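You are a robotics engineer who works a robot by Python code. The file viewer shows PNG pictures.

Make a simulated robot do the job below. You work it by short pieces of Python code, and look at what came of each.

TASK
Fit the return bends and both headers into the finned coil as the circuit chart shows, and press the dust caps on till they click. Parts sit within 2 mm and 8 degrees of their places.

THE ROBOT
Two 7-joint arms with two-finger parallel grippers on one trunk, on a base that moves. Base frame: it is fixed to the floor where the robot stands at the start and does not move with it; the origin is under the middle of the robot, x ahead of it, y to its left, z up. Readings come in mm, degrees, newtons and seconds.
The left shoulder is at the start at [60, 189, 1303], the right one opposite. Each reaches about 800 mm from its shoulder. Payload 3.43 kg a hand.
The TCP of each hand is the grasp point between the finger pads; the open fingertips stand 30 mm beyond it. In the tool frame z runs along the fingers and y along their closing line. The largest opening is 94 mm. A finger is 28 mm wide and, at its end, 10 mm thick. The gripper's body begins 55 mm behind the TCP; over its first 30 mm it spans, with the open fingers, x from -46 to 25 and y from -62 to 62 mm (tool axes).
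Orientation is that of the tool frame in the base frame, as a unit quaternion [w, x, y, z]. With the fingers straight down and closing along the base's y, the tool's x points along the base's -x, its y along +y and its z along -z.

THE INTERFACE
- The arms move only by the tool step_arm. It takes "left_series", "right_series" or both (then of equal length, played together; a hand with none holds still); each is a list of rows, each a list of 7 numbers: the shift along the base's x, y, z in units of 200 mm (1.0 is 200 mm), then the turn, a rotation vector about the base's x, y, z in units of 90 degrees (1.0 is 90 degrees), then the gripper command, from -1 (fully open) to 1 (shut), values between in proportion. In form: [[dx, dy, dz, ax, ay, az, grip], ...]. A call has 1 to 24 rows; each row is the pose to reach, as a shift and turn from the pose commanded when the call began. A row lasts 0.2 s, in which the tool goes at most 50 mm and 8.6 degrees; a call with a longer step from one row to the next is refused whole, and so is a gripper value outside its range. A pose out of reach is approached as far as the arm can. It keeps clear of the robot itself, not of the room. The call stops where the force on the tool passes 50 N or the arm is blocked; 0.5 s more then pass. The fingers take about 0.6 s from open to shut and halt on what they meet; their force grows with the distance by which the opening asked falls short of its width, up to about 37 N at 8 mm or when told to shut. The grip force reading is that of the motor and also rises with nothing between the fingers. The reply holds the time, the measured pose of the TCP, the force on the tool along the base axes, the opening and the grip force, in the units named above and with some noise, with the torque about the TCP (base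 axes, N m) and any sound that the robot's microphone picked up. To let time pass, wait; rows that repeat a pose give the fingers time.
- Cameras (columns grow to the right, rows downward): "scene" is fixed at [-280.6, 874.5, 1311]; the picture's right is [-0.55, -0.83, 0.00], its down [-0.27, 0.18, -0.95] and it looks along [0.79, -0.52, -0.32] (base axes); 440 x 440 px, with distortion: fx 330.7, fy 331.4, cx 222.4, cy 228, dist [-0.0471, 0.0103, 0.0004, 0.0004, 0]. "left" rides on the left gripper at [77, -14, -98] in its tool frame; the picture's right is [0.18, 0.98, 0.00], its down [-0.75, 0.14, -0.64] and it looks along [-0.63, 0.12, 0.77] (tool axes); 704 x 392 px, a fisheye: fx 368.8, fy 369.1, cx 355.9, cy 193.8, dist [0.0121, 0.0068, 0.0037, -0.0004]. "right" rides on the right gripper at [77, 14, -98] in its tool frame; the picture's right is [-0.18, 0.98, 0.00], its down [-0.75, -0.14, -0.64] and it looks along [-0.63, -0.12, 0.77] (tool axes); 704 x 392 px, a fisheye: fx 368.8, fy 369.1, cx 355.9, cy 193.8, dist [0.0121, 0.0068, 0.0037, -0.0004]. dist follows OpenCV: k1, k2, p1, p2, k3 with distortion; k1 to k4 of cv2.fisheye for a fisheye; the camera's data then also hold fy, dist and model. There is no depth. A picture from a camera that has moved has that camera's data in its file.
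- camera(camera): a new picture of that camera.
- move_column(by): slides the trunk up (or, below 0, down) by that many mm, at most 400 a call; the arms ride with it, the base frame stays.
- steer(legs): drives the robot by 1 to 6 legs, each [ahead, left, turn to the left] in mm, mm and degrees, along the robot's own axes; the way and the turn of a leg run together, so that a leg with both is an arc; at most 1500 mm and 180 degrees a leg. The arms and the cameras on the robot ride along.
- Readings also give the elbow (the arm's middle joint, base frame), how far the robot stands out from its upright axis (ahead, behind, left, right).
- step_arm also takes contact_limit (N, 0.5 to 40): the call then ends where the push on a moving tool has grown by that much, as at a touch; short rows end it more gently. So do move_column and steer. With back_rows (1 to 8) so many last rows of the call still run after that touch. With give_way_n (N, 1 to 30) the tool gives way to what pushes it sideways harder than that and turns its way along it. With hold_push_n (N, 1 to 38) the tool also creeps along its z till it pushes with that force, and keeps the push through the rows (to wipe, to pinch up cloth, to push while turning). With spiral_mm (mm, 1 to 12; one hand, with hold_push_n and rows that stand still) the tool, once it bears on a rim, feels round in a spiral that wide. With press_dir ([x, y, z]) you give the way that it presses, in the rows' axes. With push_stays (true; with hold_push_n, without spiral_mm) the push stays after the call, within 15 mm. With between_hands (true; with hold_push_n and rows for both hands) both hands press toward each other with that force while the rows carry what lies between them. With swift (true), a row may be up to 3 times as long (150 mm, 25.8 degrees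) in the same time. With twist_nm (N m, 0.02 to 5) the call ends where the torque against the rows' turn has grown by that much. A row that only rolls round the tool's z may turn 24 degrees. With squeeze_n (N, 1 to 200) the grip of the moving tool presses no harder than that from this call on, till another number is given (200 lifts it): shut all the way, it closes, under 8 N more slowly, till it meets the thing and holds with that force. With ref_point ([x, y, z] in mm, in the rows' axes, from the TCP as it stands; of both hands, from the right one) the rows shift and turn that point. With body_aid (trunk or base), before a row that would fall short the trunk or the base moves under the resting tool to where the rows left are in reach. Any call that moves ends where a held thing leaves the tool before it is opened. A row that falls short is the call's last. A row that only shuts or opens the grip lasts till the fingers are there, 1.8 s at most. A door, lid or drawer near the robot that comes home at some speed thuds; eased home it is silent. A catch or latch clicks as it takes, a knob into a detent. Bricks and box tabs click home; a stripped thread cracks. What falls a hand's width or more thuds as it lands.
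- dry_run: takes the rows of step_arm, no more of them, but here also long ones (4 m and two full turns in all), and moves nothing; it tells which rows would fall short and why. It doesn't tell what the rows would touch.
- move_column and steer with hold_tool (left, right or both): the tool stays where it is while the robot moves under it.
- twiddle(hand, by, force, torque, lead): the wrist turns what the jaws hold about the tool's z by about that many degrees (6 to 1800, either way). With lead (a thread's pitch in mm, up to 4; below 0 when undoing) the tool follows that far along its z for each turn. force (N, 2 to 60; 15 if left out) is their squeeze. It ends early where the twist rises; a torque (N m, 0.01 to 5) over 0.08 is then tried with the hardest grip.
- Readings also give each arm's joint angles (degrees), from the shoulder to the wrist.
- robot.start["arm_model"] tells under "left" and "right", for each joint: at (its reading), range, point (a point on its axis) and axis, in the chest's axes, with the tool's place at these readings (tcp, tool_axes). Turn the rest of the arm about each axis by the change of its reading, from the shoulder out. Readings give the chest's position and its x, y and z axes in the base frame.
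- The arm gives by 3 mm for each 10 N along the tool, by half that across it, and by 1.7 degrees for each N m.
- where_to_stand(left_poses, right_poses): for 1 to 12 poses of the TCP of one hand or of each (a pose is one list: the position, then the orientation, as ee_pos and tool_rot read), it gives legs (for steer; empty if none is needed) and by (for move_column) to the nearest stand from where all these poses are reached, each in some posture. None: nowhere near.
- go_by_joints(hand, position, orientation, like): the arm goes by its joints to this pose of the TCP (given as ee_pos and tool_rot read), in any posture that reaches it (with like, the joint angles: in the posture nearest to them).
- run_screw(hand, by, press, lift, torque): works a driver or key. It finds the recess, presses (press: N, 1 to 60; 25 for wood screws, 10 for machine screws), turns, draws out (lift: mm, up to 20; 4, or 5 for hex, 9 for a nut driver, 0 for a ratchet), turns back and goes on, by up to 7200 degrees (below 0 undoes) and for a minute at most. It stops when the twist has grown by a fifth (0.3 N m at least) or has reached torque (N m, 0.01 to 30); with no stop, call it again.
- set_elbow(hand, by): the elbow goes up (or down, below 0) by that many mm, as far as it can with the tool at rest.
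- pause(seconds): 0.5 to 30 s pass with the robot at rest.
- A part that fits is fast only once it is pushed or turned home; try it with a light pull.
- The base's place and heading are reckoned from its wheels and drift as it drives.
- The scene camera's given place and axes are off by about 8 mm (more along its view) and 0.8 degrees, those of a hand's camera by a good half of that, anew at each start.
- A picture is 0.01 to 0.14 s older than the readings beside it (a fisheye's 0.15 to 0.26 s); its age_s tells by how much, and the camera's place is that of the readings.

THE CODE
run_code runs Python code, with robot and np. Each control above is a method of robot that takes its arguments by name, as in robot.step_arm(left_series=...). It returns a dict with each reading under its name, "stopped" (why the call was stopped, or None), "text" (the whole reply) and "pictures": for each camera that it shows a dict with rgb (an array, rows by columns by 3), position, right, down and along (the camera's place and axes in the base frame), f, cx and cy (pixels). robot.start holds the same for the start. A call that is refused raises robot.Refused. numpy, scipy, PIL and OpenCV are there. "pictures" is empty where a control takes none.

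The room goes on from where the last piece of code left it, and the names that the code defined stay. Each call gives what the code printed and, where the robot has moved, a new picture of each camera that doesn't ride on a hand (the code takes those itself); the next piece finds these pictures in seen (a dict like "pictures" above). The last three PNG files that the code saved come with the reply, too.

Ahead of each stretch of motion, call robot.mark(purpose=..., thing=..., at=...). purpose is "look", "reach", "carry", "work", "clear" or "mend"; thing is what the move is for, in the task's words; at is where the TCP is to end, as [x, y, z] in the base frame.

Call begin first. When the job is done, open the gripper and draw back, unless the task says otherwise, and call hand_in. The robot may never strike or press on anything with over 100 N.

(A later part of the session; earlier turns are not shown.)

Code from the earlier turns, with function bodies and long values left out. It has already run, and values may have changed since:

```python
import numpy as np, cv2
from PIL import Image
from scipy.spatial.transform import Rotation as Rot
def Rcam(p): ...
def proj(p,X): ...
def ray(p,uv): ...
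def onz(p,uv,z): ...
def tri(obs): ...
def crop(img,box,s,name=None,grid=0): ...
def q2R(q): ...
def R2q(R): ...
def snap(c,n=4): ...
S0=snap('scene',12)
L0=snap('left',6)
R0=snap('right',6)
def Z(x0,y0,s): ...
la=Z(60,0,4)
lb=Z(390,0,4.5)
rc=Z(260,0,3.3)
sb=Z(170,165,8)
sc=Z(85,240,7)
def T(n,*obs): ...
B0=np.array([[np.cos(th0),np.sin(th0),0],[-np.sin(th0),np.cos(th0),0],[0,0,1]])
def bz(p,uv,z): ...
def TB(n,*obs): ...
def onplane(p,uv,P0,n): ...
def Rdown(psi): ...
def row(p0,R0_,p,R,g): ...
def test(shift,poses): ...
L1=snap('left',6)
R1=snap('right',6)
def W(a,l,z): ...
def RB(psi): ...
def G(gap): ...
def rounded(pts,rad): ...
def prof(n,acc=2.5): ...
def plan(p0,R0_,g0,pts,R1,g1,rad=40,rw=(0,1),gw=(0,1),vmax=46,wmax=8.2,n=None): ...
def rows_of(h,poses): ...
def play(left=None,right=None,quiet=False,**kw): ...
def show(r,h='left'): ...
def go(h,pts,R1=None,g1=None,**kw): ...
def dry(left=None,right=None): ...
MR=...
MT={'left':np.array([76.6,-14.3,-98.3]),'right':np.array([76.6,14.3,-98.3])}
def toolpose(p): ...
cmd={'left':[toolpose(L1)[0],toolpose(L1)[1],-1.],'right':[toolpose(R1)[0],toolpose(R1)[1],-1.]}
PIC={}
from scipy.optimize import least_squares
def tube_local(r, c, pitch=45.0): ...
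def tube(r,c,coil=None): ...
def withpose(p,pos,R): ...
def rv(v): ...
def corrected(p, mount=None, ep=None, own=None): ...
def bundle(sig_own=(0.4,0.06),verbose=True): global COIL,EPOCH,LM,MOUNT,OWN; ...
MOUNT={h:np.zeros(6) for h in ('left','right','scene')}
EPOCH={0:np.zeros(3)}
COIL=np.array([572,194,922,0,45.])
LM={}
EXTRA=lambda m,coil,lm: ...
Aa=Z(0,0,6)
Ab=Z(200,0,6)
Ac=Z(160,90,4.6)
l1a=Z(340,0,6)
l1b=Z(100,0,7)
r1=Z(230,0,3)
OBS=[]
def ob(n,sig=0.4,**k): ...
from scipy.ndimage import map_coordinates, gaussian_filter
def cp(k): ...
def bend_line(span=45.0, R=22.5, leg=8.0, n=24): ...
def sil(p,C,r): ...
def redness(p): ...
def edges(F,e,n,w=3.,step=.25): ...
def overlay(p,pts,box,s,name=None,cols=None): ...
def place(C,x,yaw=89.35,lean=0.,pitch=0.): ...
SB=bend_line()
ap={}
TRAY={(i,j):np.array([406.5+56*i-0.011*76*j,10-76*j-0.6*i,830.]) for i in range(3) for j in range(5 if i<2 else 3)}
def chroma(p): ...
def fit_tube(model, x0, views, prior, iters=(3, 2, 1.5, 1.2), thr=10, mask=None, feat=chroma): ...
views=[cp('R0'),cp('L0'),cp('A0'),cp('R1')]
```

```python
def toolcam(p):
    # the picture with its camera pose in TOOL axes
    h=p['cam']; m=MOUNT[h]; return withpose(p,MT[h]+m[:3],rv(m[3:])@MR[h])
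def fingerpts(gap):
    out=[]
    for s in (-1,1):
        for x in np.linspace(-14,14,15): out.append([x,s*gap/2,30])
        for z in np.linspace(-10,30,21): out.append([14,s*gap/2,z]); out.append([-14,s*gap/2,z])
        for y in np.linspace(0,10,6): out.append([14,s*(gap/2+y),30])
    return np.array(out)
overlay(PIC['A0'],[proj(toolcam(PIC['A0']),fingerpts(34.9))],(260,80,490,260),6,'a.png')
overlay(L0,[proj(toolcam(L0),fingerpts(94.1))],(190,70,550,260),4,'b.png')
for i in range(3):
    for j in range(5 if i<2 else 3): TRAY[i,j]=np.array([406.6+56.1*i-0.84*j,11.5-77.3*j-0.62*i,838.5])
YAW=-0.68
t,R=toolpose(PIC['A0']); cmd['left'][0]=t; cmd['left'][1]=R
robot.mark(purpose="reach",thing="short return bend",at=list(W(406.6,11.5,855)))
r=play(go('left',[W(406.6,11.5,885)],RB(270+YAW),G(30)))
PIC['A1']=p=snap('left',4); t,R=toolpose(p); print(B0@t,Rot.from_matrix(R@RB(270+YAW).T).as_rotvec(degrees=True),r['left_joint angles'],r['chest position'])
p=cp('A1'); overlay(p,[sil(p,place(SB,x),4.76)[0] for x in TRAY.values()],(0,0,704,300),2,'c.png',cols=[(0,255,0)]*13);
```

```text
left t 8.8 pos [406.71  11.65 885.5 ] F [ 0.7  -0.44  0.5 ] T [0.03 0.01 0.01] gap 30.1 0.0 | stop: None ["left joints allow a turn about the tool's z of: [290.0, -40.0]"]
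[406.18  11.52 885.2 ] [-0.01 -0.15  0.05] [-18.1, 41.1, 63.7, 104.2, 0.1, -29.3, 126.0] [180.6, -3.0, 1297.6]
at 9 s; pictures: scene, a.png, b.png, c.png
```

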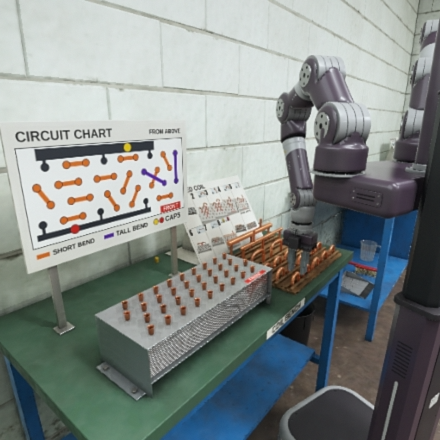

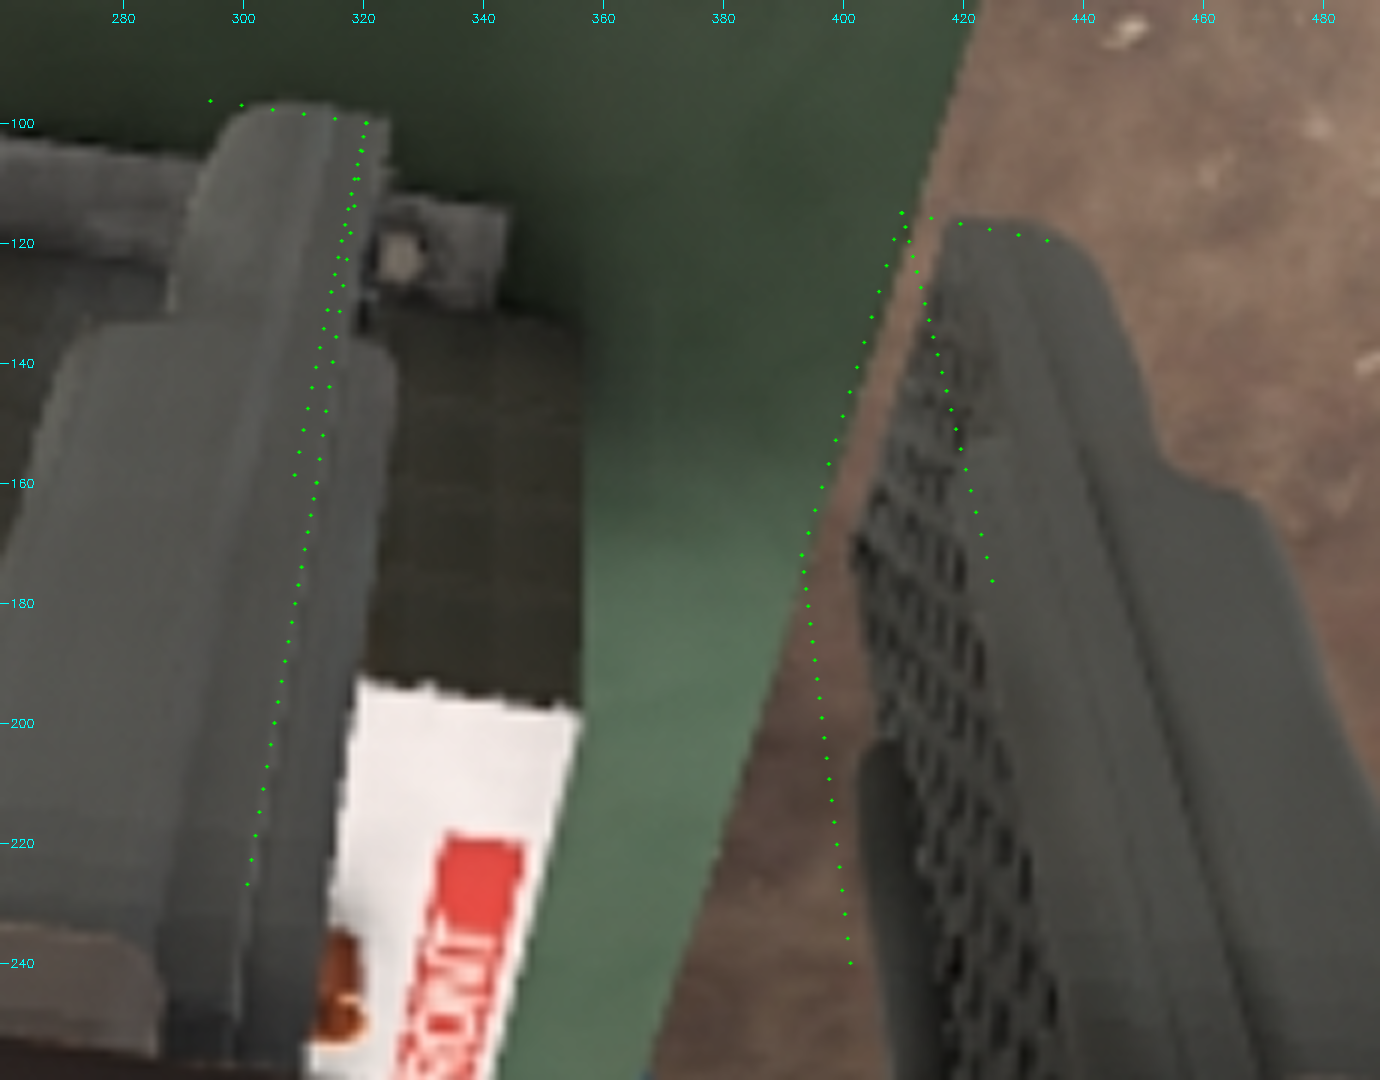

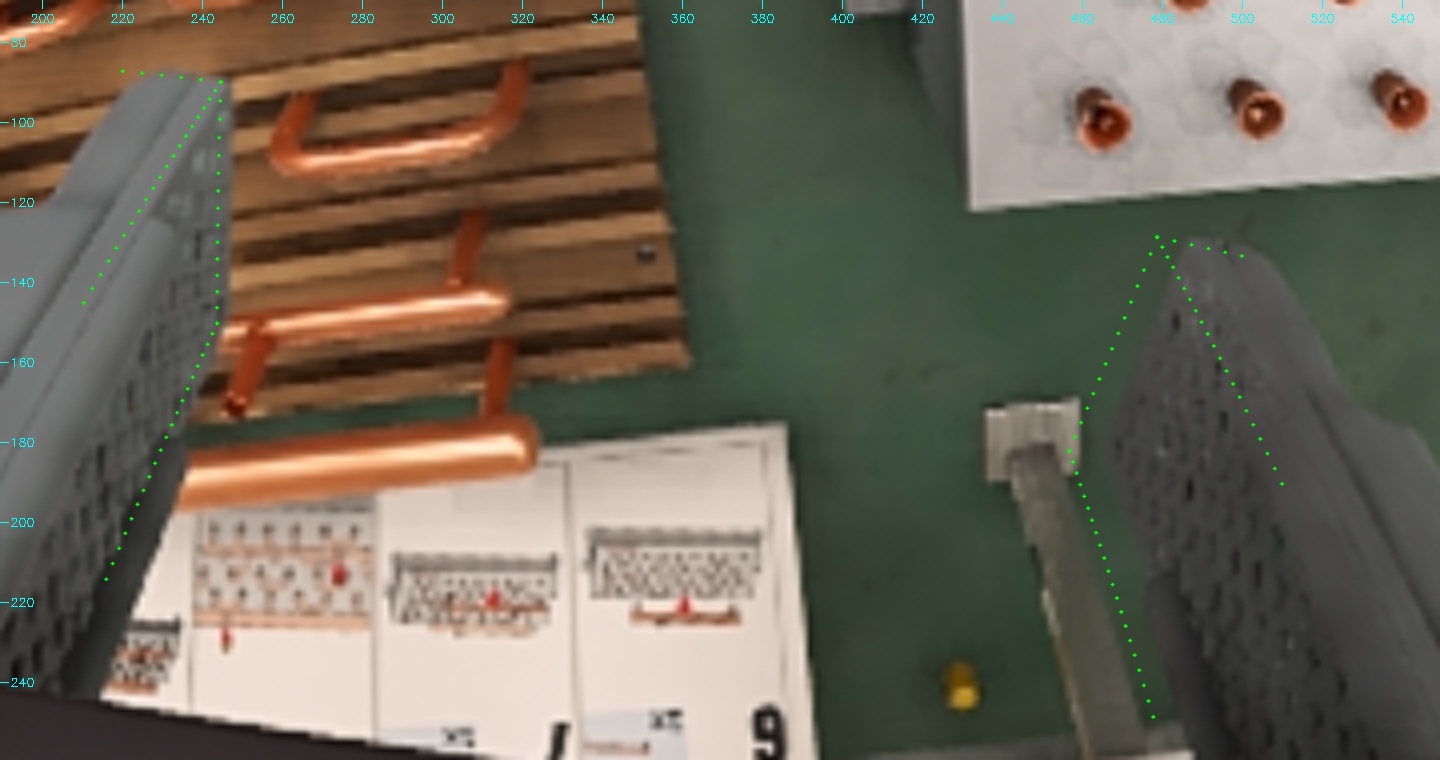

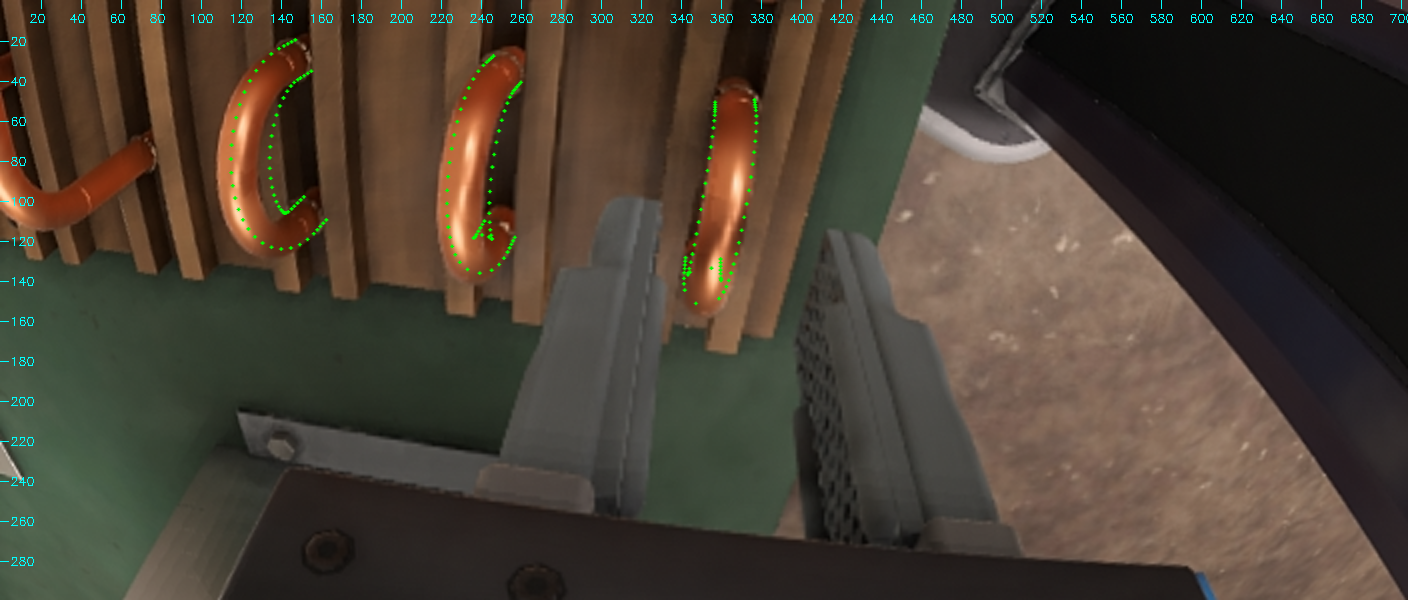

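```python
s=open('ba.py').read()
s=s.replace("if isinstance(o[1],str): X[i]=lm[o[1]]","if isinstance(o[1],str): X[i]=lm[o[1]]+(o[4] if len(o)>4 else 0)")
open('ba.py','w').write(s); exec(s)
Fa=Z(260,80,6); Fb=Z(190,70,4)
FING={'left':[(34.9,-1,14,Fa(388,118)),(34.9,1,14,Fa(943,218)),(34.9,1,-14,Fa(851,541)),(94.1,-1,14,Fb(231,80)),(94.1,1,14,Fb(1183,238)),(94.1,1,-14,Fb(1112,443))],
      'right':[(94.1,1,14,rc(708,305)),(94.1,1,-14,rc(711,487))]}
def fing_res(m):
    out=[]
    for h,p in (('left',L0),('right',R0)):
        q=withpose(p,MT[h]+m[h][:3],rv(m[h][3:])@MR[h])
        for gap,s,x,uv in FING[h]: out.append((proj(q,[x,s*(gap/2+0.6),30])[0]-np.array(uv))/np.array([0.6,1.5]))
    return np.concatenate(out)
EXTRA0=lambda m,coil,lm:np.array([(lm['sNR'][2]-lm['sNL'][2])/.2,(lm['sFR'][2]-lm['sNL'][2])/.2,(lm['sFL'][2]-lm['sNL'][2])/.2,(lm['cFR'][2]-lm['cNR'][2])/.2,(lm['boltF'][2]-lm['boltN'][2])/.2])
EXTRA=lambda m,coil,lm:np.r_[EXTRA0(m,coil,lm),fing_res(m),[(lm[k][2]-lm['b10'][2])/.15 for k in lm if k[0]=='b' and k[1].isdigit()]]
def add_bend_obs(k,ijs,minN=35,sig=0.5,verbose=True):
    p=cp(k)
    for ij in ijs:
        y,e,N,d=fit_tube(lambda y:(place(SB,y),4.76),TRAY[ij],[p],[4,4,4],iters=(6,3,2,1.2,1.2) if k.startswith('A1') else (2.5,1.5,1.2))
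        if verbose: print(k,ij,y,round(e,2),N)
        if N<minN: continue
        nm='b%d%d'%ij; LM.setdefault(nm,TRAY[ij].copy())
        for o in ([0,0,0],[20,0,-14],[-20,0,-14]):
            o=rv([0,0,89.35])@np.array(o); OBS.append((k,nm,proj(p,y+o)[0],sig,o))
add_bend_obs('A1',[(0,0),(1,0),(2,0)])
add_bend_obs('R0',[(0,0),(1,0),(2,0),(0,3),(0,4),(1,2),(1,3),(1,4),(2,2)],verbose=False)
add_bend_obs('L0',[(1,0),(2,0),(0,3),(0,4),(1,2),(1,3),(1,4),(2,2)],verbose=False)
p=PIC['A1']; crop(p['rgb'],(100,0,400,250),4.5,'a.png',20)
bundle(); print(fing_res(MOUNT))
for k,v in LM.items():
    if k[0]=='b': print(k,v)
```

```text
A1 (0, 0) [406.47  12.12 841.23] 0.21 27
A1 (1, 0) [463.06  11.26 843.53] 0.18 35
A1 (2, 0) [519.24  10.27 843.92] 0.19 59
left [-3.03 -1.48  1.    0.39  0.47  0.66] +- [0.4  0.28 0.45 0.07 0.09 0.13]
right [ 0.66  0.16  0.63  0.55 -0.21  0.17] +- [0.72 0.37 0.88 0.1  0.11 0.14]
scene [-4.97  7.2   1.34 -0.83  0.2  -0.3 ] +- [3.11 2.16 2.9  0.15 0.21 0.17]
coil [565.84 187.23 926.05  -0.8   44.98] +- [0.68 0.63 0.92 0.14 0.03] epochs {0: array([-3.04,  0.71,  0.02])}
A0 13 rms 0.42 max 1.64 (0, 8) [ 0.28  0.08 -0.02 -0.01 -0.07 -0.02]
A1 6 rms 0.25 max 0.45 b20 [-0.3  -0.25 -0.24 -0.02  0.03  0.  ]
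L0 56 rms 0.33 max 1.33 b04 [ 0.17  0.43  1.58  0.02 -0.01  0.04]
L1 11 rms 0.28 max 0.66 stubThick [ 0.16  0.03 -0.22  0.02 -0.02  0.  ]
R0 41 rms 0.35 max 1.00 yel [-0.21 -0.42 -0.21 -0.05 -0.02 -0.05]
R1 12 rms 0.24 max 0.60 stubThick [-0.08  0.08 -0.05  0.01  0.04  0.03]
S0 22 rms 0.24 max 1.06 cNR None
[ 0.21 -0.3   0.7  -1.16 -2.31  1.26  0.61 -0.5   0.9  -0.75 -6.72  0.85  0.53 -0.69  0.09  2.24]
b00 [409.69  12.41 843.78]
b03 [ 405.95 -216.06  843.77]
b04 [ 404.62 -291.44  843.74]
b10 [464.37  11.25 843.79]
b12 [ 462.15 -140.76  843.78]
b13 [ 461.07 -217.2   843.78]
b14 [ 459.95 -292.99  843.77]
b20 [520.05  10.05 843.85]
b22 [ 517.55 -142.06  843.82]
boltF [556.93 139.43 802.03]
boltN [455.69 141.7  802.05]
at 9 s; pictures: a.png
```

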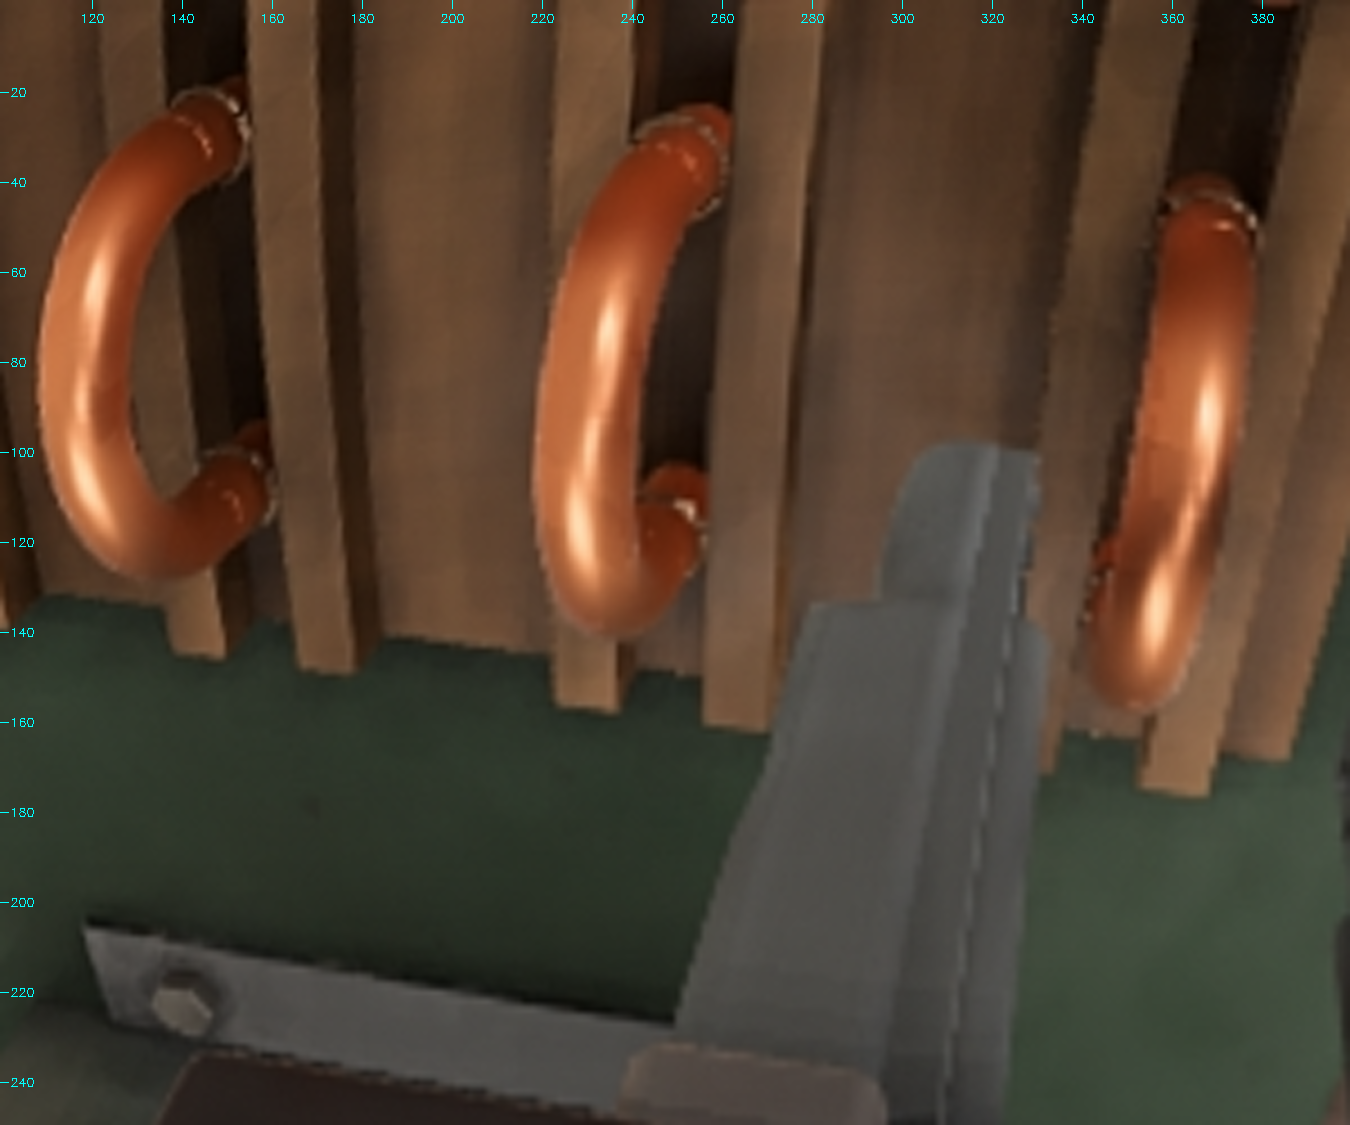

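```python
crop(L0['rgb'],(300,0,420,170),7,'a.png',20); crop(R0['rgb'],(520,0,640,190),6,'b.png',20)
```

```text
at 9 s; pictures: a.png, b.png
```

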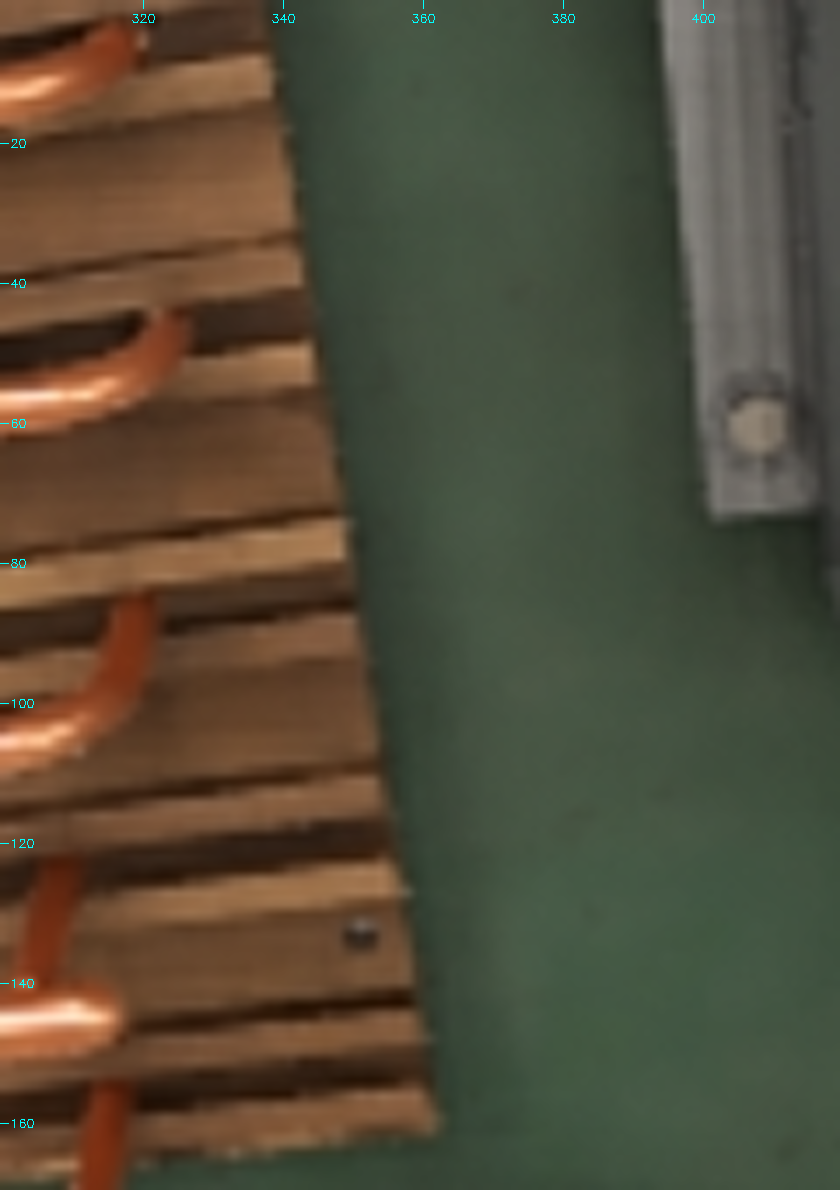

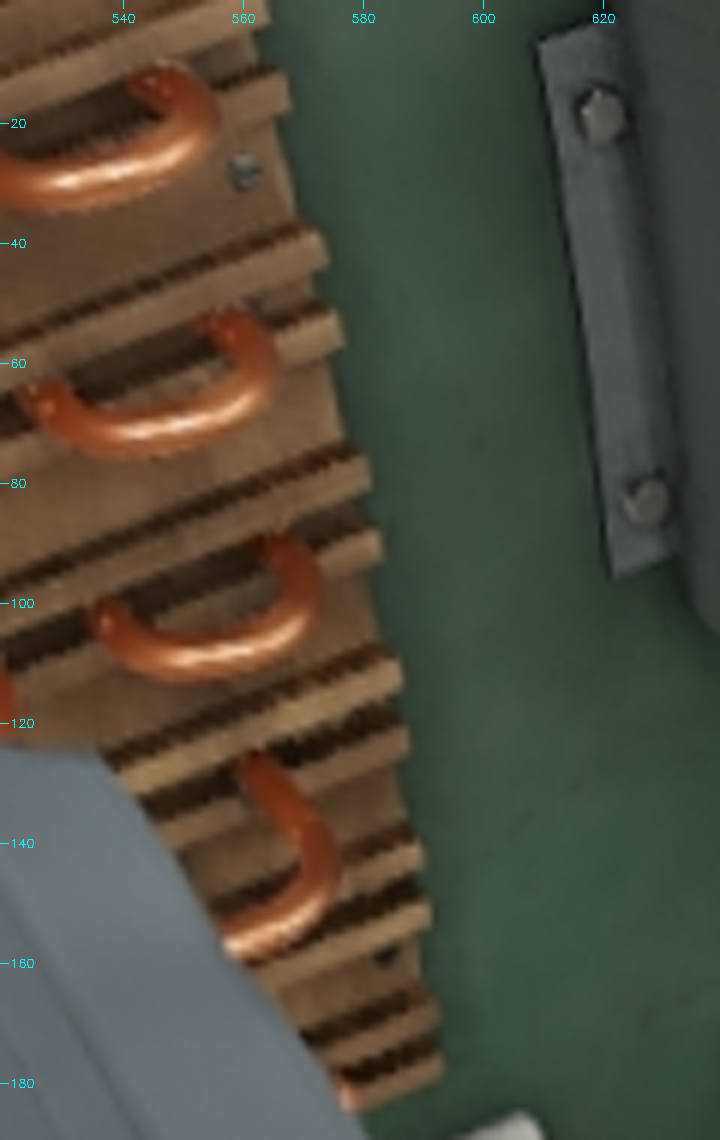

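```python
OBS=[o for o in OBS if not (isinstance(o[1],str) and o[1][0]=='b' and o[1][1].isdigit())]
for k in [k for k in LM if k[0]=='b' and k[1].isdigit()]: del LM[k]
a1=Z(100,0,4.5); l0r=Z(300,0,7); r0r=Z(520,0,6)
ob('boltF',A1=a1(181,1008))
ob('rail2far',0.5,A1=a1(197.5,655.5),A0=Ab(379,280.5),L0=l0r(313,361),R0=r0r(381,544))
ob('rail2near',0.5,A1=a1(329,671),A0=Ab(492,294.5),L0=l0r(302,264),R0=r0r(369,471))
ob('rail1far',0.5,A1=a1(587,710),A0=Ab(707.5,324.5),L0=l0r(273,74),R0=r0r(341,326))
ob('rail1near',0.5,A1=a1(737,728.5),A0=Ab(824,344.5),R0=r0r(326,247))
ob('rail0near',0.5,A1=a1(1176,792),A0=Ab(1151.5,405),R0=r0r(268,8))
ob('flangeF',0.6,A1=a1(84,922),A0=Ab(137,587),L0=l0r(711,521),R0=r0r(612,578))
FING['left']=[f for f in FING['left'] if f[2]>0]; FING['right']=FING['right'][:1]
EXTRA=lambda m,coil,lm:np.r_[EXTRA0(m,coil,lm),fing_res(m),[(lm[k][2]-lm['rail1far'][2])/.15 for k in lm if k.startswith('rail')]]
s=open('ba.py').read().replace("(coil[4]-45)/0.03","(coil[4]-45)/PS"); open('ba.py','w').write(s); exec(s); PS=1.
bundle(); print(fing_res(MOUNT))
for k,v in LM.items():
    if k[0] in 'rsb': print(k,v)
views=[cp('R0'),cp('L0'),cp('A0'),cp('A1')]
for ij in [(0,0),(1,0),(2,0)]:
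    y,e,N,_=fit_tube(lambda y:(place(bend_line(y[4],y[4]/2-1e-3),y[:3],lean=y[5]),y[3]),[*TRAY[ij][:2],842,4.76,45,0],views,[3,3,3,.5,2,3],iters=(4,3,2,1.2,1.2)); print(ij,y,round(e,2),N)
```

```text
left [-2.82 -1.4   1.03  0.48  0.51  0.47] +- [0.41 0.3  0.45 0.08 0.09 0.15]
right [ 0.99 -0.31 -0.02  0.54 -0.24 -0.08] +- [0.75 0.41 0.89 0.09 0.12 0.15]
scene [ -1.15 -10.08   1.21  -0.7    0.2   -0.13] +- [3.23 3.84 2.79 0.15 0.21 0.17]
coil [562.96 184.14 930.52  -0.71  44.15] +- [0.77 0.78 1.13 0.16 0.17] epochs {0: array([-2.19, -0.89, -0.05])}
A0 19 rms 0.24 max 0.54 (0, 8) [-0.05  0.    0.18 -0.   -0.03 -0.01]
A1 7 rms 0.21 max 0.38 rail0near [ 0.17  0.28 -0.06  0.01 -0.   -0.  ]
L0 39 rms 0.23 max 0.72 (1, 6) [ 0.    0.38  0.25  0.06 -0.02  0.  ]
L1 11 rms 0.29 max 0.66 stubThick [-0.1  -0.21 -0.37 -0.04  0.04 -0.  ]
R0 20 rms 0.42 max 1.04 yel [-0.02 -0.4   0.02 -0.03 -0.03 -0.02]
R1 12 rms 0.22 max 0.57 stubThick [ 0.01 -0.01 -0.05 -0.01  0.02  0.01]
S0 22 rms 0.19 max 0.49 yel None
[-0.33  0.2  -0.01 -0.45  0.24 -0.18  0.1   0.09  0.52 -0.56]
boltF [555.26 137.22 805.98]
boltN [454.56 139.01 805.96]
rail0near [399.74  58.18 817.03]
rail1far [473.76  57.61 817.01]
rail1near [454.49  57.62 817.01]
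rail2far [528.78  56.64 817.02]
rail2near [509.45  56.91 816.98]
red [ 491.8  -371.55  815.41]
sFL [656.64  45.06 807.49]
sFR [ 652.31 -334.31  807.54]
sNL [436.92  47.66 807.52]
sNR [ 432.42 -331.38  807.53]
sheetBL [744.57  88.47 802.44]
sheetBR [ 737.65 -331.41  804.6 ]
stubThick [ 680.8  -209.95  923.66]
stubThin [627.49 -77.83 918.06]
(0, 0) [409.41   8.59 846.74   4.6   43.45   7.17] 0.29 105
(1, 0) [464.08   9.66 846.26   4.64  43.48   1.03] 0.22 153
(2, 0) [518.88   9.15 846.68   4.59  43.84   0.83] 0.24 177
at 9 s; pictures: none, as the robot has not moved
```

```python
s=open('ba.py').read().replace("(coil[4]-45)/PS","(coil[4]-44)/PS"); open('ba.py','w').write(s); exec(s); PS=0.15
bundle(); print(fing_res(MOUNT))
SB=bend_line(44,22-1e-3,8); RT=4.65
views=[cp('R0'),cp('L0'),cp('A0'),cp('A1'),cp('R1')]
res={}
for (i,j) in TRAY:
    x0=[409+55*i-0.85*j,10-75.7*j-.6*i,847]
    y,e,N,_=fit_tube(lambda y:(place(SB,y[:3]),RT),x0,views,[3,3,1],iters=(3,2,1.2,1.2)); print((i,j),y,round(e,2),N); res[i,j]=(y,N)
A=np.array([[1,i,j] for i,j in res]); Y=np.array([v[0] for v in res.values()]); w=np.sqrt([v[1] for v in res.values()])[:,None]
c=np.linalg.lstsq(A*w,Y*w,rcond=None)[0]; print(c); print((Y-A@c).T)
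for ij,a in zip(res,A): TRAY[ij]=a@c
p=cp('A1'); overlay(p,[sil(p,place(SB,x),RT)[0] for x in TRAY.values()],(100,0,400,180),4.5,'a.png',cols=[(0,255,0)]*13)
print(B0@toolpose(PIC['A1'])[0])
```

```text
left [-2.81 -1.35  1.03  0.5   0.51  0.47] +- [0.41 0.3  0.45 0.07 0.09 0.15]
right [ 1.01 -0.34 -0.07  0.54 -0.24 -0.09] +- [0.75 0.41 0.89 0.09 0.12 0.15]
scene [ -0.54 -11.87   1.11  -0.68   0.19  -0.12] +- [3.12 3.1  2.78 0.15 0.21 0.17]
coil [562.76 183.89 930.99  -0.71  44.06] +- [0.73 0.71 0.93 0.16 0.11] epochs {0: array([-2.07, -0.89, -0.05])}
A0 19 rms 0.23 max 0.55 (0, 8) [-0.08 -0.01  0.19 -0.   -0.02 -0.01]
A1 7 rms 0.21 max 0.36 rail0near [ 0.21  0.3  -0.02  0.01 -0.01 -0.  ]
L0 39 rms 0.23 max 0.71 (1, 6) [-0.    0.39  0.19  0.06 -0.02  0.  ]
L1 11 rms 0.29 max 0.65 stubThick [-0.11 -0.21 -0.38 -0.04  0.04 -0.  ]
R0 20 rms 0.42 max 1.05 yel [-0.02 -0.4   0.02 -0.03 -0.03 -0.02]
R1 12 rms 0.22 max 0.57 stubThick [ 0.01 -0.01 -0.04 -0.01  0.02  0.01]
S0 22 rms 0.19 max 0.49 yel None
[-0.33  0.21 -0.01 -0.44  0.25 -0.18  0.11  0.12  0.5  -0.59]
(0, 0) [409.18  10.35 846.44] 0.25 103
(0, 1) [407.89 -65.47 847.12] 0.23 37
(0, 2) [ 407.31 -141.17  846.58] 0.27 43
(0, 3) [ 406.63 -217.11  846.42] 0.32 80
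(0, 4) [ 405.66 -292.94  846.35] 0.32 101
(1, 0) [463.97   9.85 846.59] 0.24 152
(1, 1) [463.11 -66.19 846.36] 0.26 77
(1, 2) [ 462.24 -141.83  846.27] 0.27 101
(1, 3) [ 461.39 -217.93  846.49] 0.25 109
(1, 4) [ 460.66 -293.53  845.81] 0.25 137
(2, 0) [518.89   9.31 846.73] 0.26 177
(2, 1) [517.71 -66.73 847.27] 0.27 54
(2, 2) [ 517.09 -142.43  846.87] 0.24 139
[[409.09  10.4  846.58]
 [ 54.86  -0.58   0.12]
 [ -0.85 -75.85  -0.11]]
[[ 0.08 -0.36 -0.09  0.08 -0.04  0.02  0.   -0.02 -0.02  0.09  0.07 -0.26 -0.03]
 [-0.05 -0.02  0.13  0.04  0.06  0.03 -0.16  0.05 -0.2   0.05  0.07 -0.12  0.02]
 [-0.14  0.64  0.22  0.16  0.21 -0.11 -0.23 -0.21  0.11 -0.45 -0.09  0.57  0.27]]
[406.18  11.52 885.2 ]
at 9 s; pictures: a.png
```

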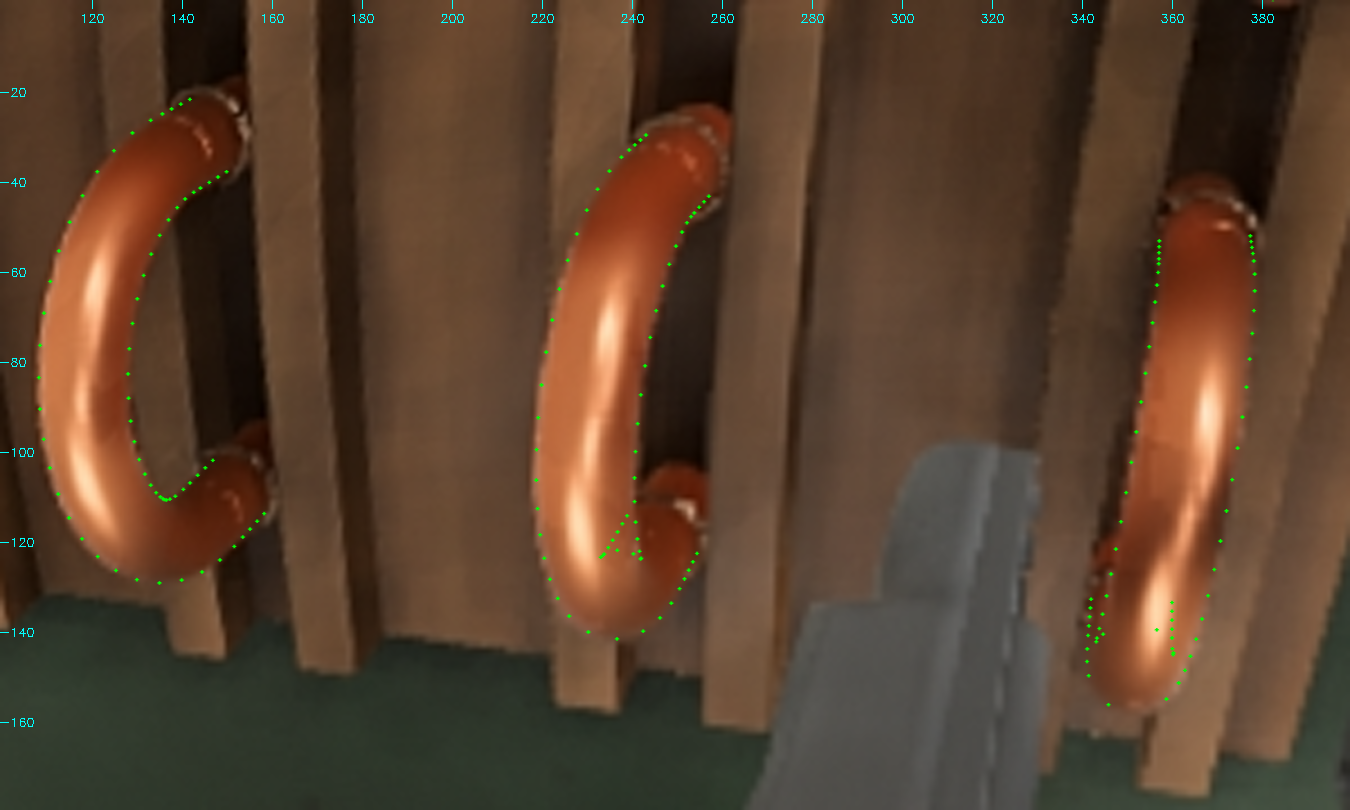

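```python
YAW=-0.65
def sync(p,h='left'):
    t,R=toolpose(p); cmd[h][0]=t; cmd[h][1]=R
def report(k,psi=None):
    t,R=toolpose(PIC[k]); h=PIC[k]['cam']
    print(k,'tool',B0@t,'off cmd',B0@(t-cmd[h][0]),B0@Rot.from_matrix(R@cmd[h][1].T).as_rotvec(degrees=True))
sync(PIC['A1'])
x=TRAY[0,0]+[0,0,17]
robot.mark(purpose="reach",thing="short return bend",at=list(W(*x)))
s=go('left',[W(*x)],RB(270+YAW),G(24),n=3); s+= [(s[-1][0],s[-1][1],1.)]
r=play(s)
PIC['A2']=p=snap('left',4); report('A2')
def inhand(y,C=None): 
    C=SB if C is None else C
    return (C*[1,1,-1])@rv([0,y[3] if len(y)>3 else 0,0]).T+np.array(y[:3])
q=toolcam(p); overlay(p,[sil(q,inhand([0,0,17]),RT)[0]],(260,20,460,220),6,'a.png');
```

```text
left t 10.2 pos [408.99  12.15 864.6 ] F [-0.25  0.51  0.2 ] T [0.02 0.03 0.01] gap 8.5 37.6 | stop: None ["left joints allow a turn about the tool's z of: [290.0, -40.0]"]
A2 tool [410.2   10.34 864.36] off cmd [ 1.11 -0.06  0.78] [ 0.13 -0.08  0.04]
at 10 s; pictures: scene, a.png
```

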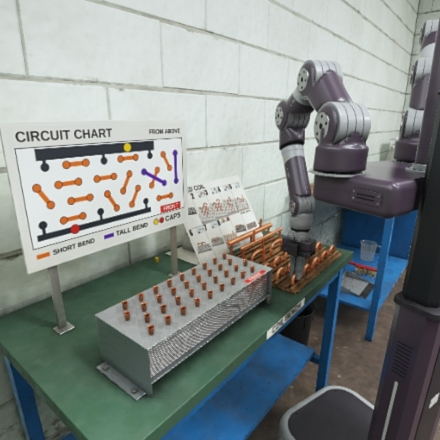

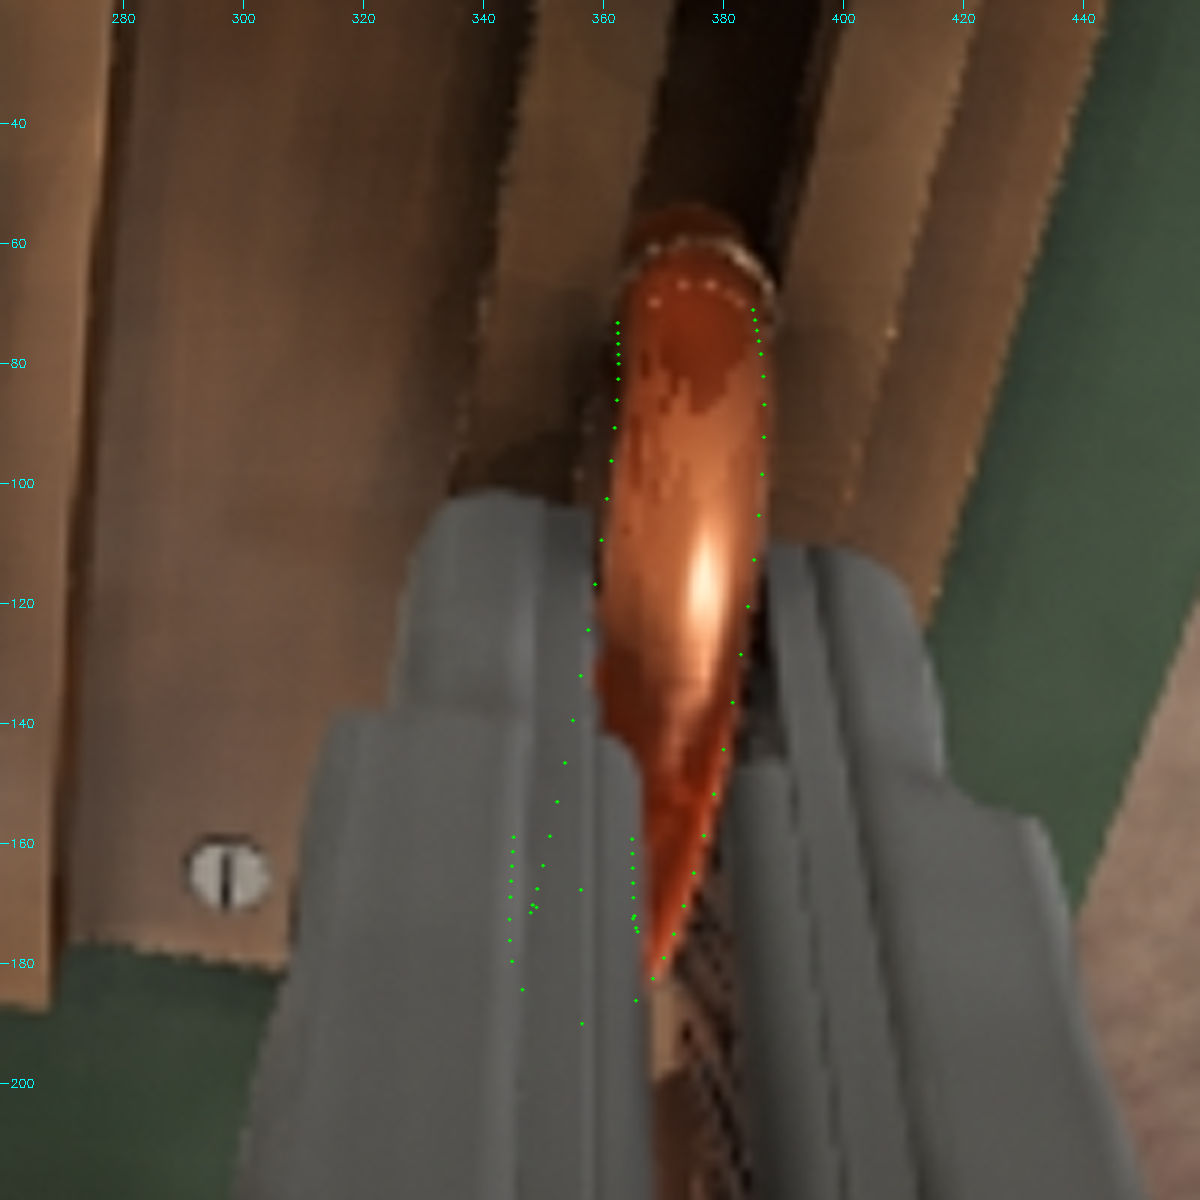

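```python
OBS.append(('A2','sNL',np.array(Z(260,20,6)(228,875)),0.4))
mid=(tube(1,1)+tube(1,2))/2; print(mid)
robot.mark(purpose="carry",thing="short return bend",at=list(W(mid[0],mid[1],975)))
s=go('left',[W(409,10.4,930),W(470,70,1025),W(505,260,1025)],rad=[45,70])
print(len(s),dry(s))
r=play(s)
PIC['A3']=p=snap('left',4); report('A3')
def rim(x,r=7.,n=20): t=np.linspace(0,2*np.pi,n,endpoint=False); return np.array(x)+np.c_[r*np.cos(t),r*np.sin(t),0*t]
q=cp('A3'); overlay(p,[proj(q,rim(tube(r_,c))) for r_ in range(4) for c in range(9)],(130,0,570,270),3.2,'a.png',cols=[(0,255,0)]*36);
```

```text
[528.4  492.74 930.99]
11 every row is in reach
left t 13.4 pos [ 506.01  261.45 1025.5 ] F [0.16 0.16 0.  ] T [-0.01  0.04  0.  ] gap 8.5 36.6 | stop: None ["left joints allow a turn about the tool's z of: [360.0, -280.0]"]
A3 tool [ 505.76  261.32 1024.13] off cmd [ 0.76  1.32 -0.87] [0.06 0.2  0.03]
at 13 s; pictures: scene, a.png
```

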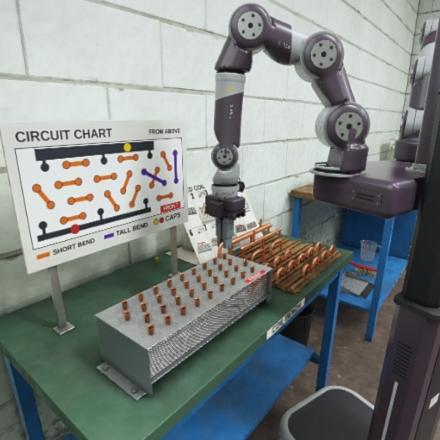

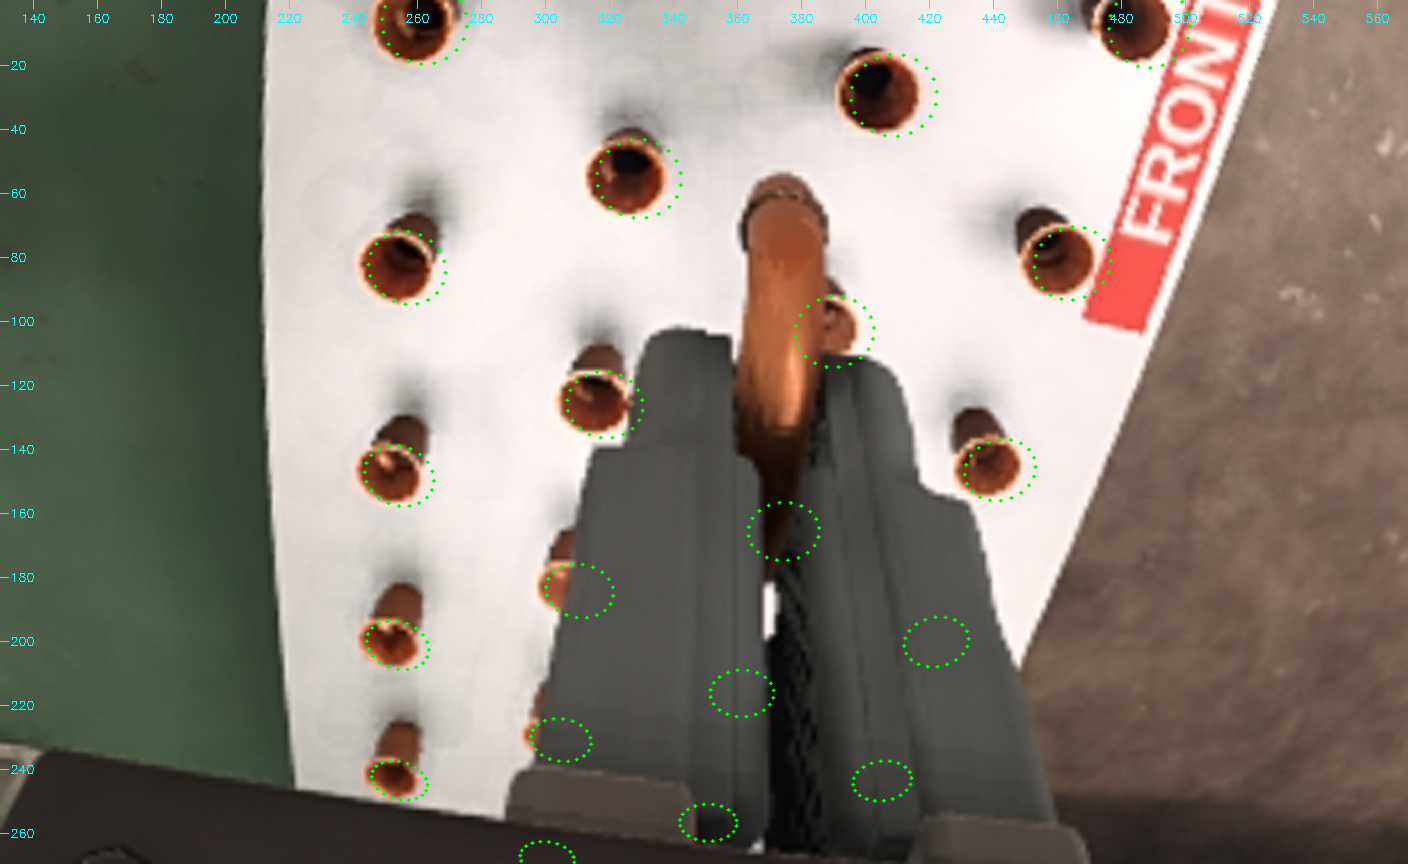

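```python
open('coil.py','w').write('''
def rb(p):
    im=p['rgb']; return gaussian_filter(np.clip(im[...,0]-im[...,2],0,70),0.4)
GEO=dict(rm=6.8,rb=5.5,h=17.5)
def tube_edges(p,X,geo):
    # silhouette points (3D) of a tube stub with mouth centre X, and inner reference points
    d=X[:2]-p['position'][:2]; a0=np.arctan2(d[1],d[0]); el=np.arctan2(np.linalg.norm(d),p['position'][2]-X[2])
    sh=np.tan(el); P=[];Q=[]
    for t in np.radians(np.linspace(-105,105,15)):
        u=np.array([np.cos(a0+t),np.sin(a0+t),0]); P.append(X+geo['rm']*u); Q.append(X+(geo['rm']-1)*u)
    for s in (-1,1):
        u=np.array([np.cos(a0+s*np.pi/2),np.sin(a0+s*np.pi/2),0])
        for f in (0.65,0.8,0.95):
            c=X-[0,0,f*geo['h']]; P.append(c+geo['rb']*u); Q.append(c+(geo['rb']-1)*u)
    for t in np.radians(np.linspace(120,240,5)):
        u=np.array([np.cos(a0+t),np.sin(a0+t),0]); c=X-[0,0,geo['h']]; P.append(c+geo['rb']*u); Q.append(c+(geo['rb']-1)*u)
    v=np.r_[np.ones(15,bool),np.tile([f*geo['h']*sh>5.5 for f in (0.65,0.8,0.95)],2),np.full(5,geo['h']*sh>4.5)]
    P=np.array(P);Q=np.array(Q)
    # normals: for circles use the image tangent
    e=proj(p,P); U=P-Q; Tn=np.cross(U,[0,0,1.]); Tn[15:21]=[0,0,1.]
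    t=proj(p,P+0.2*Tn)-e; t/=np.linalg.norm(t,axis=1)[:,None]; n=np.c_[t[:,1],-t[:,0]]; n*=np.sign((n*(e-proj(p,Q))).sum(1))[:,None]
    return P,e,n,v
FITTED=[]   # (centre line, radius, tubes) of parts in the coil
def free_mask(p,gap=8.5,held=None):
    m=np.ones(p['rgb'].shape[:2],np.uint8); h=p['cam']; q=toolcam(p)
    def hull(P,grow=3):
        u=proj(q,np.array(P,float)); hl=cv2.convexHull(u.astype(np.float32)).astype(np.int32); cv2.fillPoly(m,[hl],0); cv2.polylines(m,[hl],True,0,2*grow)
    for s in (-1,1):
        hull([[x,s*(gap/2+y),z] for x in(-14,14) for y in (0,12) for z in (30,0)])
        hull([[x,s*(gap/2+y),z] for x in(-14,14) for y in (-2,15) for z in (5,-55)]+[[x,s*(gap/2+19),-55] for x in (-14,16)])
    body=np.array([[60,392],[100,312],[140,228],[330,250],[600,278],[632,355],[640,392]])
    if h=='right': body=np.c_[704-body[:,0],body[:,1]-4]
    cv2.fillPoly(m,[body],0)
    def line(cam,C,r):
        u=proj(cam,C); d=np.linalg.norm(C-cam['position'],axis=1)
        for i in range(len(C)-1):
            if np.abs(u[i:i+2]).max()<1500: cv2.line(m,tuple(u[i].round().astype(int).tolist()),tuple(u[i+1].round().astype(int).tolist()),0,int(2*(r/d[i]*369+4)))
    if held is not None: line(q,*held)
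    for C,r,_ in FITTED: line(p,C,r)
    return m
def shifted(p,y): return withpose(p,p['position']+y[:3],rv(y[3:6])@Rcam(p))
def fit_coil(p,mask,iters=(6,3,1.5,1.2),free_geo=False,prior=(2,2,1.5,.15,.15,.15),y0=None):
    F=rb(p); y=np.zeros(6) if y0 is None else np.array(y0,float); geo=dict(GEO); used={t for f in FITTED for t in f[2]}
    ids=[(r,c) for r in range(4) for c in range(9) if (r,c) not in used]
    u=proj(p,np.array([tube(*i) for i in ids])); ids=[i for i,w in zip(ids,u) if -5<w[0]<709 and -8<w[1]<290]
    Bl=p['rgb'][...,2]; sat=(p['rgb'][...,0]-p['rgb'][...,2])/(p['rgb'][...,0]+10)
    for it,w in enumerate(iters):
        q=shifted(p,y); D=[]
        for i in ids:
            P,e,n,v=tube_edges(q,tube(*i),geo); off,gm,ok=edges(F,e,n,w); t=e+n*off[:,None]
            ii=np.clip(t.round().astype(int),0,[703,391]); o=np.clip((t+3*n).round().astype(int),0,[703,391])
            ok&=v&(gm>18)&(mask[ii[:,1],ii[:,0]]>0)&(sat[o[:,1],o[:,0]]<0.2)
            if ok.sum()>=4: D.append((i,P,t,n,ok))
        if not D: return y,9,0,[],geo
        P=np.concatenate([d[1][d[4]] for d in D]); t=np.concatenate([d[2][d[4]] for d in D]); n=np.concatenate([d[3][d[4]] for d in D])
        if free_geo and it>0:
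            def f(z):
                g=dict(rm=z[6],rb=z[7],h=z[8]); qq=shifted(p,z)
                return np.concatenate([((tube_edges(qq,tube(*d[0]),g)[1]-d[2])*d[3]).sum(1)[d[4]]/0.6 for d in D]+[z[:6]/prior])
            s=least_squares(f,np.r_[y,geo['rm'],geo['rb'],geo['h']],loss='soft_l1'); y=s.x[:6]; geo=dict(rm=s.x[6],rb=s.x[7],h=s.x[8])
        else:
            s=least_squares(lambda z:np.r_[((proj(shifted(p,z),P)-t)*n).sum(1)/0.6,z/prior],y,loss='soft_l1'); y=s.x
    return y,np.sqrt(np.mean(s.fun[:len(P)]**2))*0.6,len(P),D,geo
def mouth_obs(p,y,D,minN=9):
    q=shifted(p,y); out=[]
    for i,P,t,n,ok in D:
        if ok.sum()<minN or np.linalg.svd(n[ok])[1][1]<1.6: continue
        d=np.linalg.lstsq(n[ok],((t-proj(q,P))*n).sum(1)[ok],rcond=None)[0]
        out.append((i,proj(q,tube(*i))[0]+d,d))
    return out
''')
exec(open('coil.py').read())
SBL=bend_line(44,22-1e-3,17)
p=cp('A3'); m=free_mask(p,held=(inhand([0,0,17],SBL),5.5))
y,e,N,D,geo=fit_coil(p,m,free_geo=True); print(y,e,N,geo)
for o in mouth_obs(p,y,D): print(o)
pp=dict(p); pp['rgb']=p['rgb']*(0.6+0.4*m[...,None])
overlay(pp,[d[2][d[4]] for d in D],(200,0,520,270),4.3,'a.png',cols=[(0,255,0)]*36);
p=cp('L0'); m=free_mask(p,gap=94)
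y0,e,N,D0,geo=fit_coil(p,m,free_geo=True,iters=(2,1.5,1.2)); print(y0,e,N,geo)
crop(PIC['A3']['rgb'],(345,45,405,125),12,'b.png',10);
```

```text
[-1.72 -0.11  0.87 -0.1   0.19 -0.04] 0.27894259998520965 167 {'rm': np.float64(7.188465842334342), 'rb': np.float64(4.911694626094613), 'h': np.float64(14.997551466649611)}
((0, 3), array([251.64, 243.24]), array([-0.07, -0.02]))
((0, 4), array([250.76, 201.04]), array([-0.06,  0.07]))
((0, 5), array([250.92, 148.25]), array([-0.01,  0.06]))
((0, 6), array([252.88,  83.36]), array([-0.06, -0.01]))
((0, 7), array([257.98,   7.25]), array([0.01, 0.37]))
((1, 6), array([314.96, 125.81]), array([0.21, 0.02]))
((1, 7), array([325.24,  55.01]), array([ 0.32, -0.25]))
((2, 7), array([404.19,  28.97]), array([-0.  ,  0.04]))
((3, 6), array([438.08, 145.94]), array([-0.16,  0.18]))
((3, 7), array([460.4 ,  81.19]), array([0.01, 0.09]))
[-0.34  0.1   0.2  -0.1   0.05 -0.05] 0.18605539548149194 623 {'rm': np.float64(7.424603676623863), 'rb': np.float64(4.847197377882693), 'h': np.float64(14.741997271059729)}
at 13 s; pictures: a.png, b.png
```

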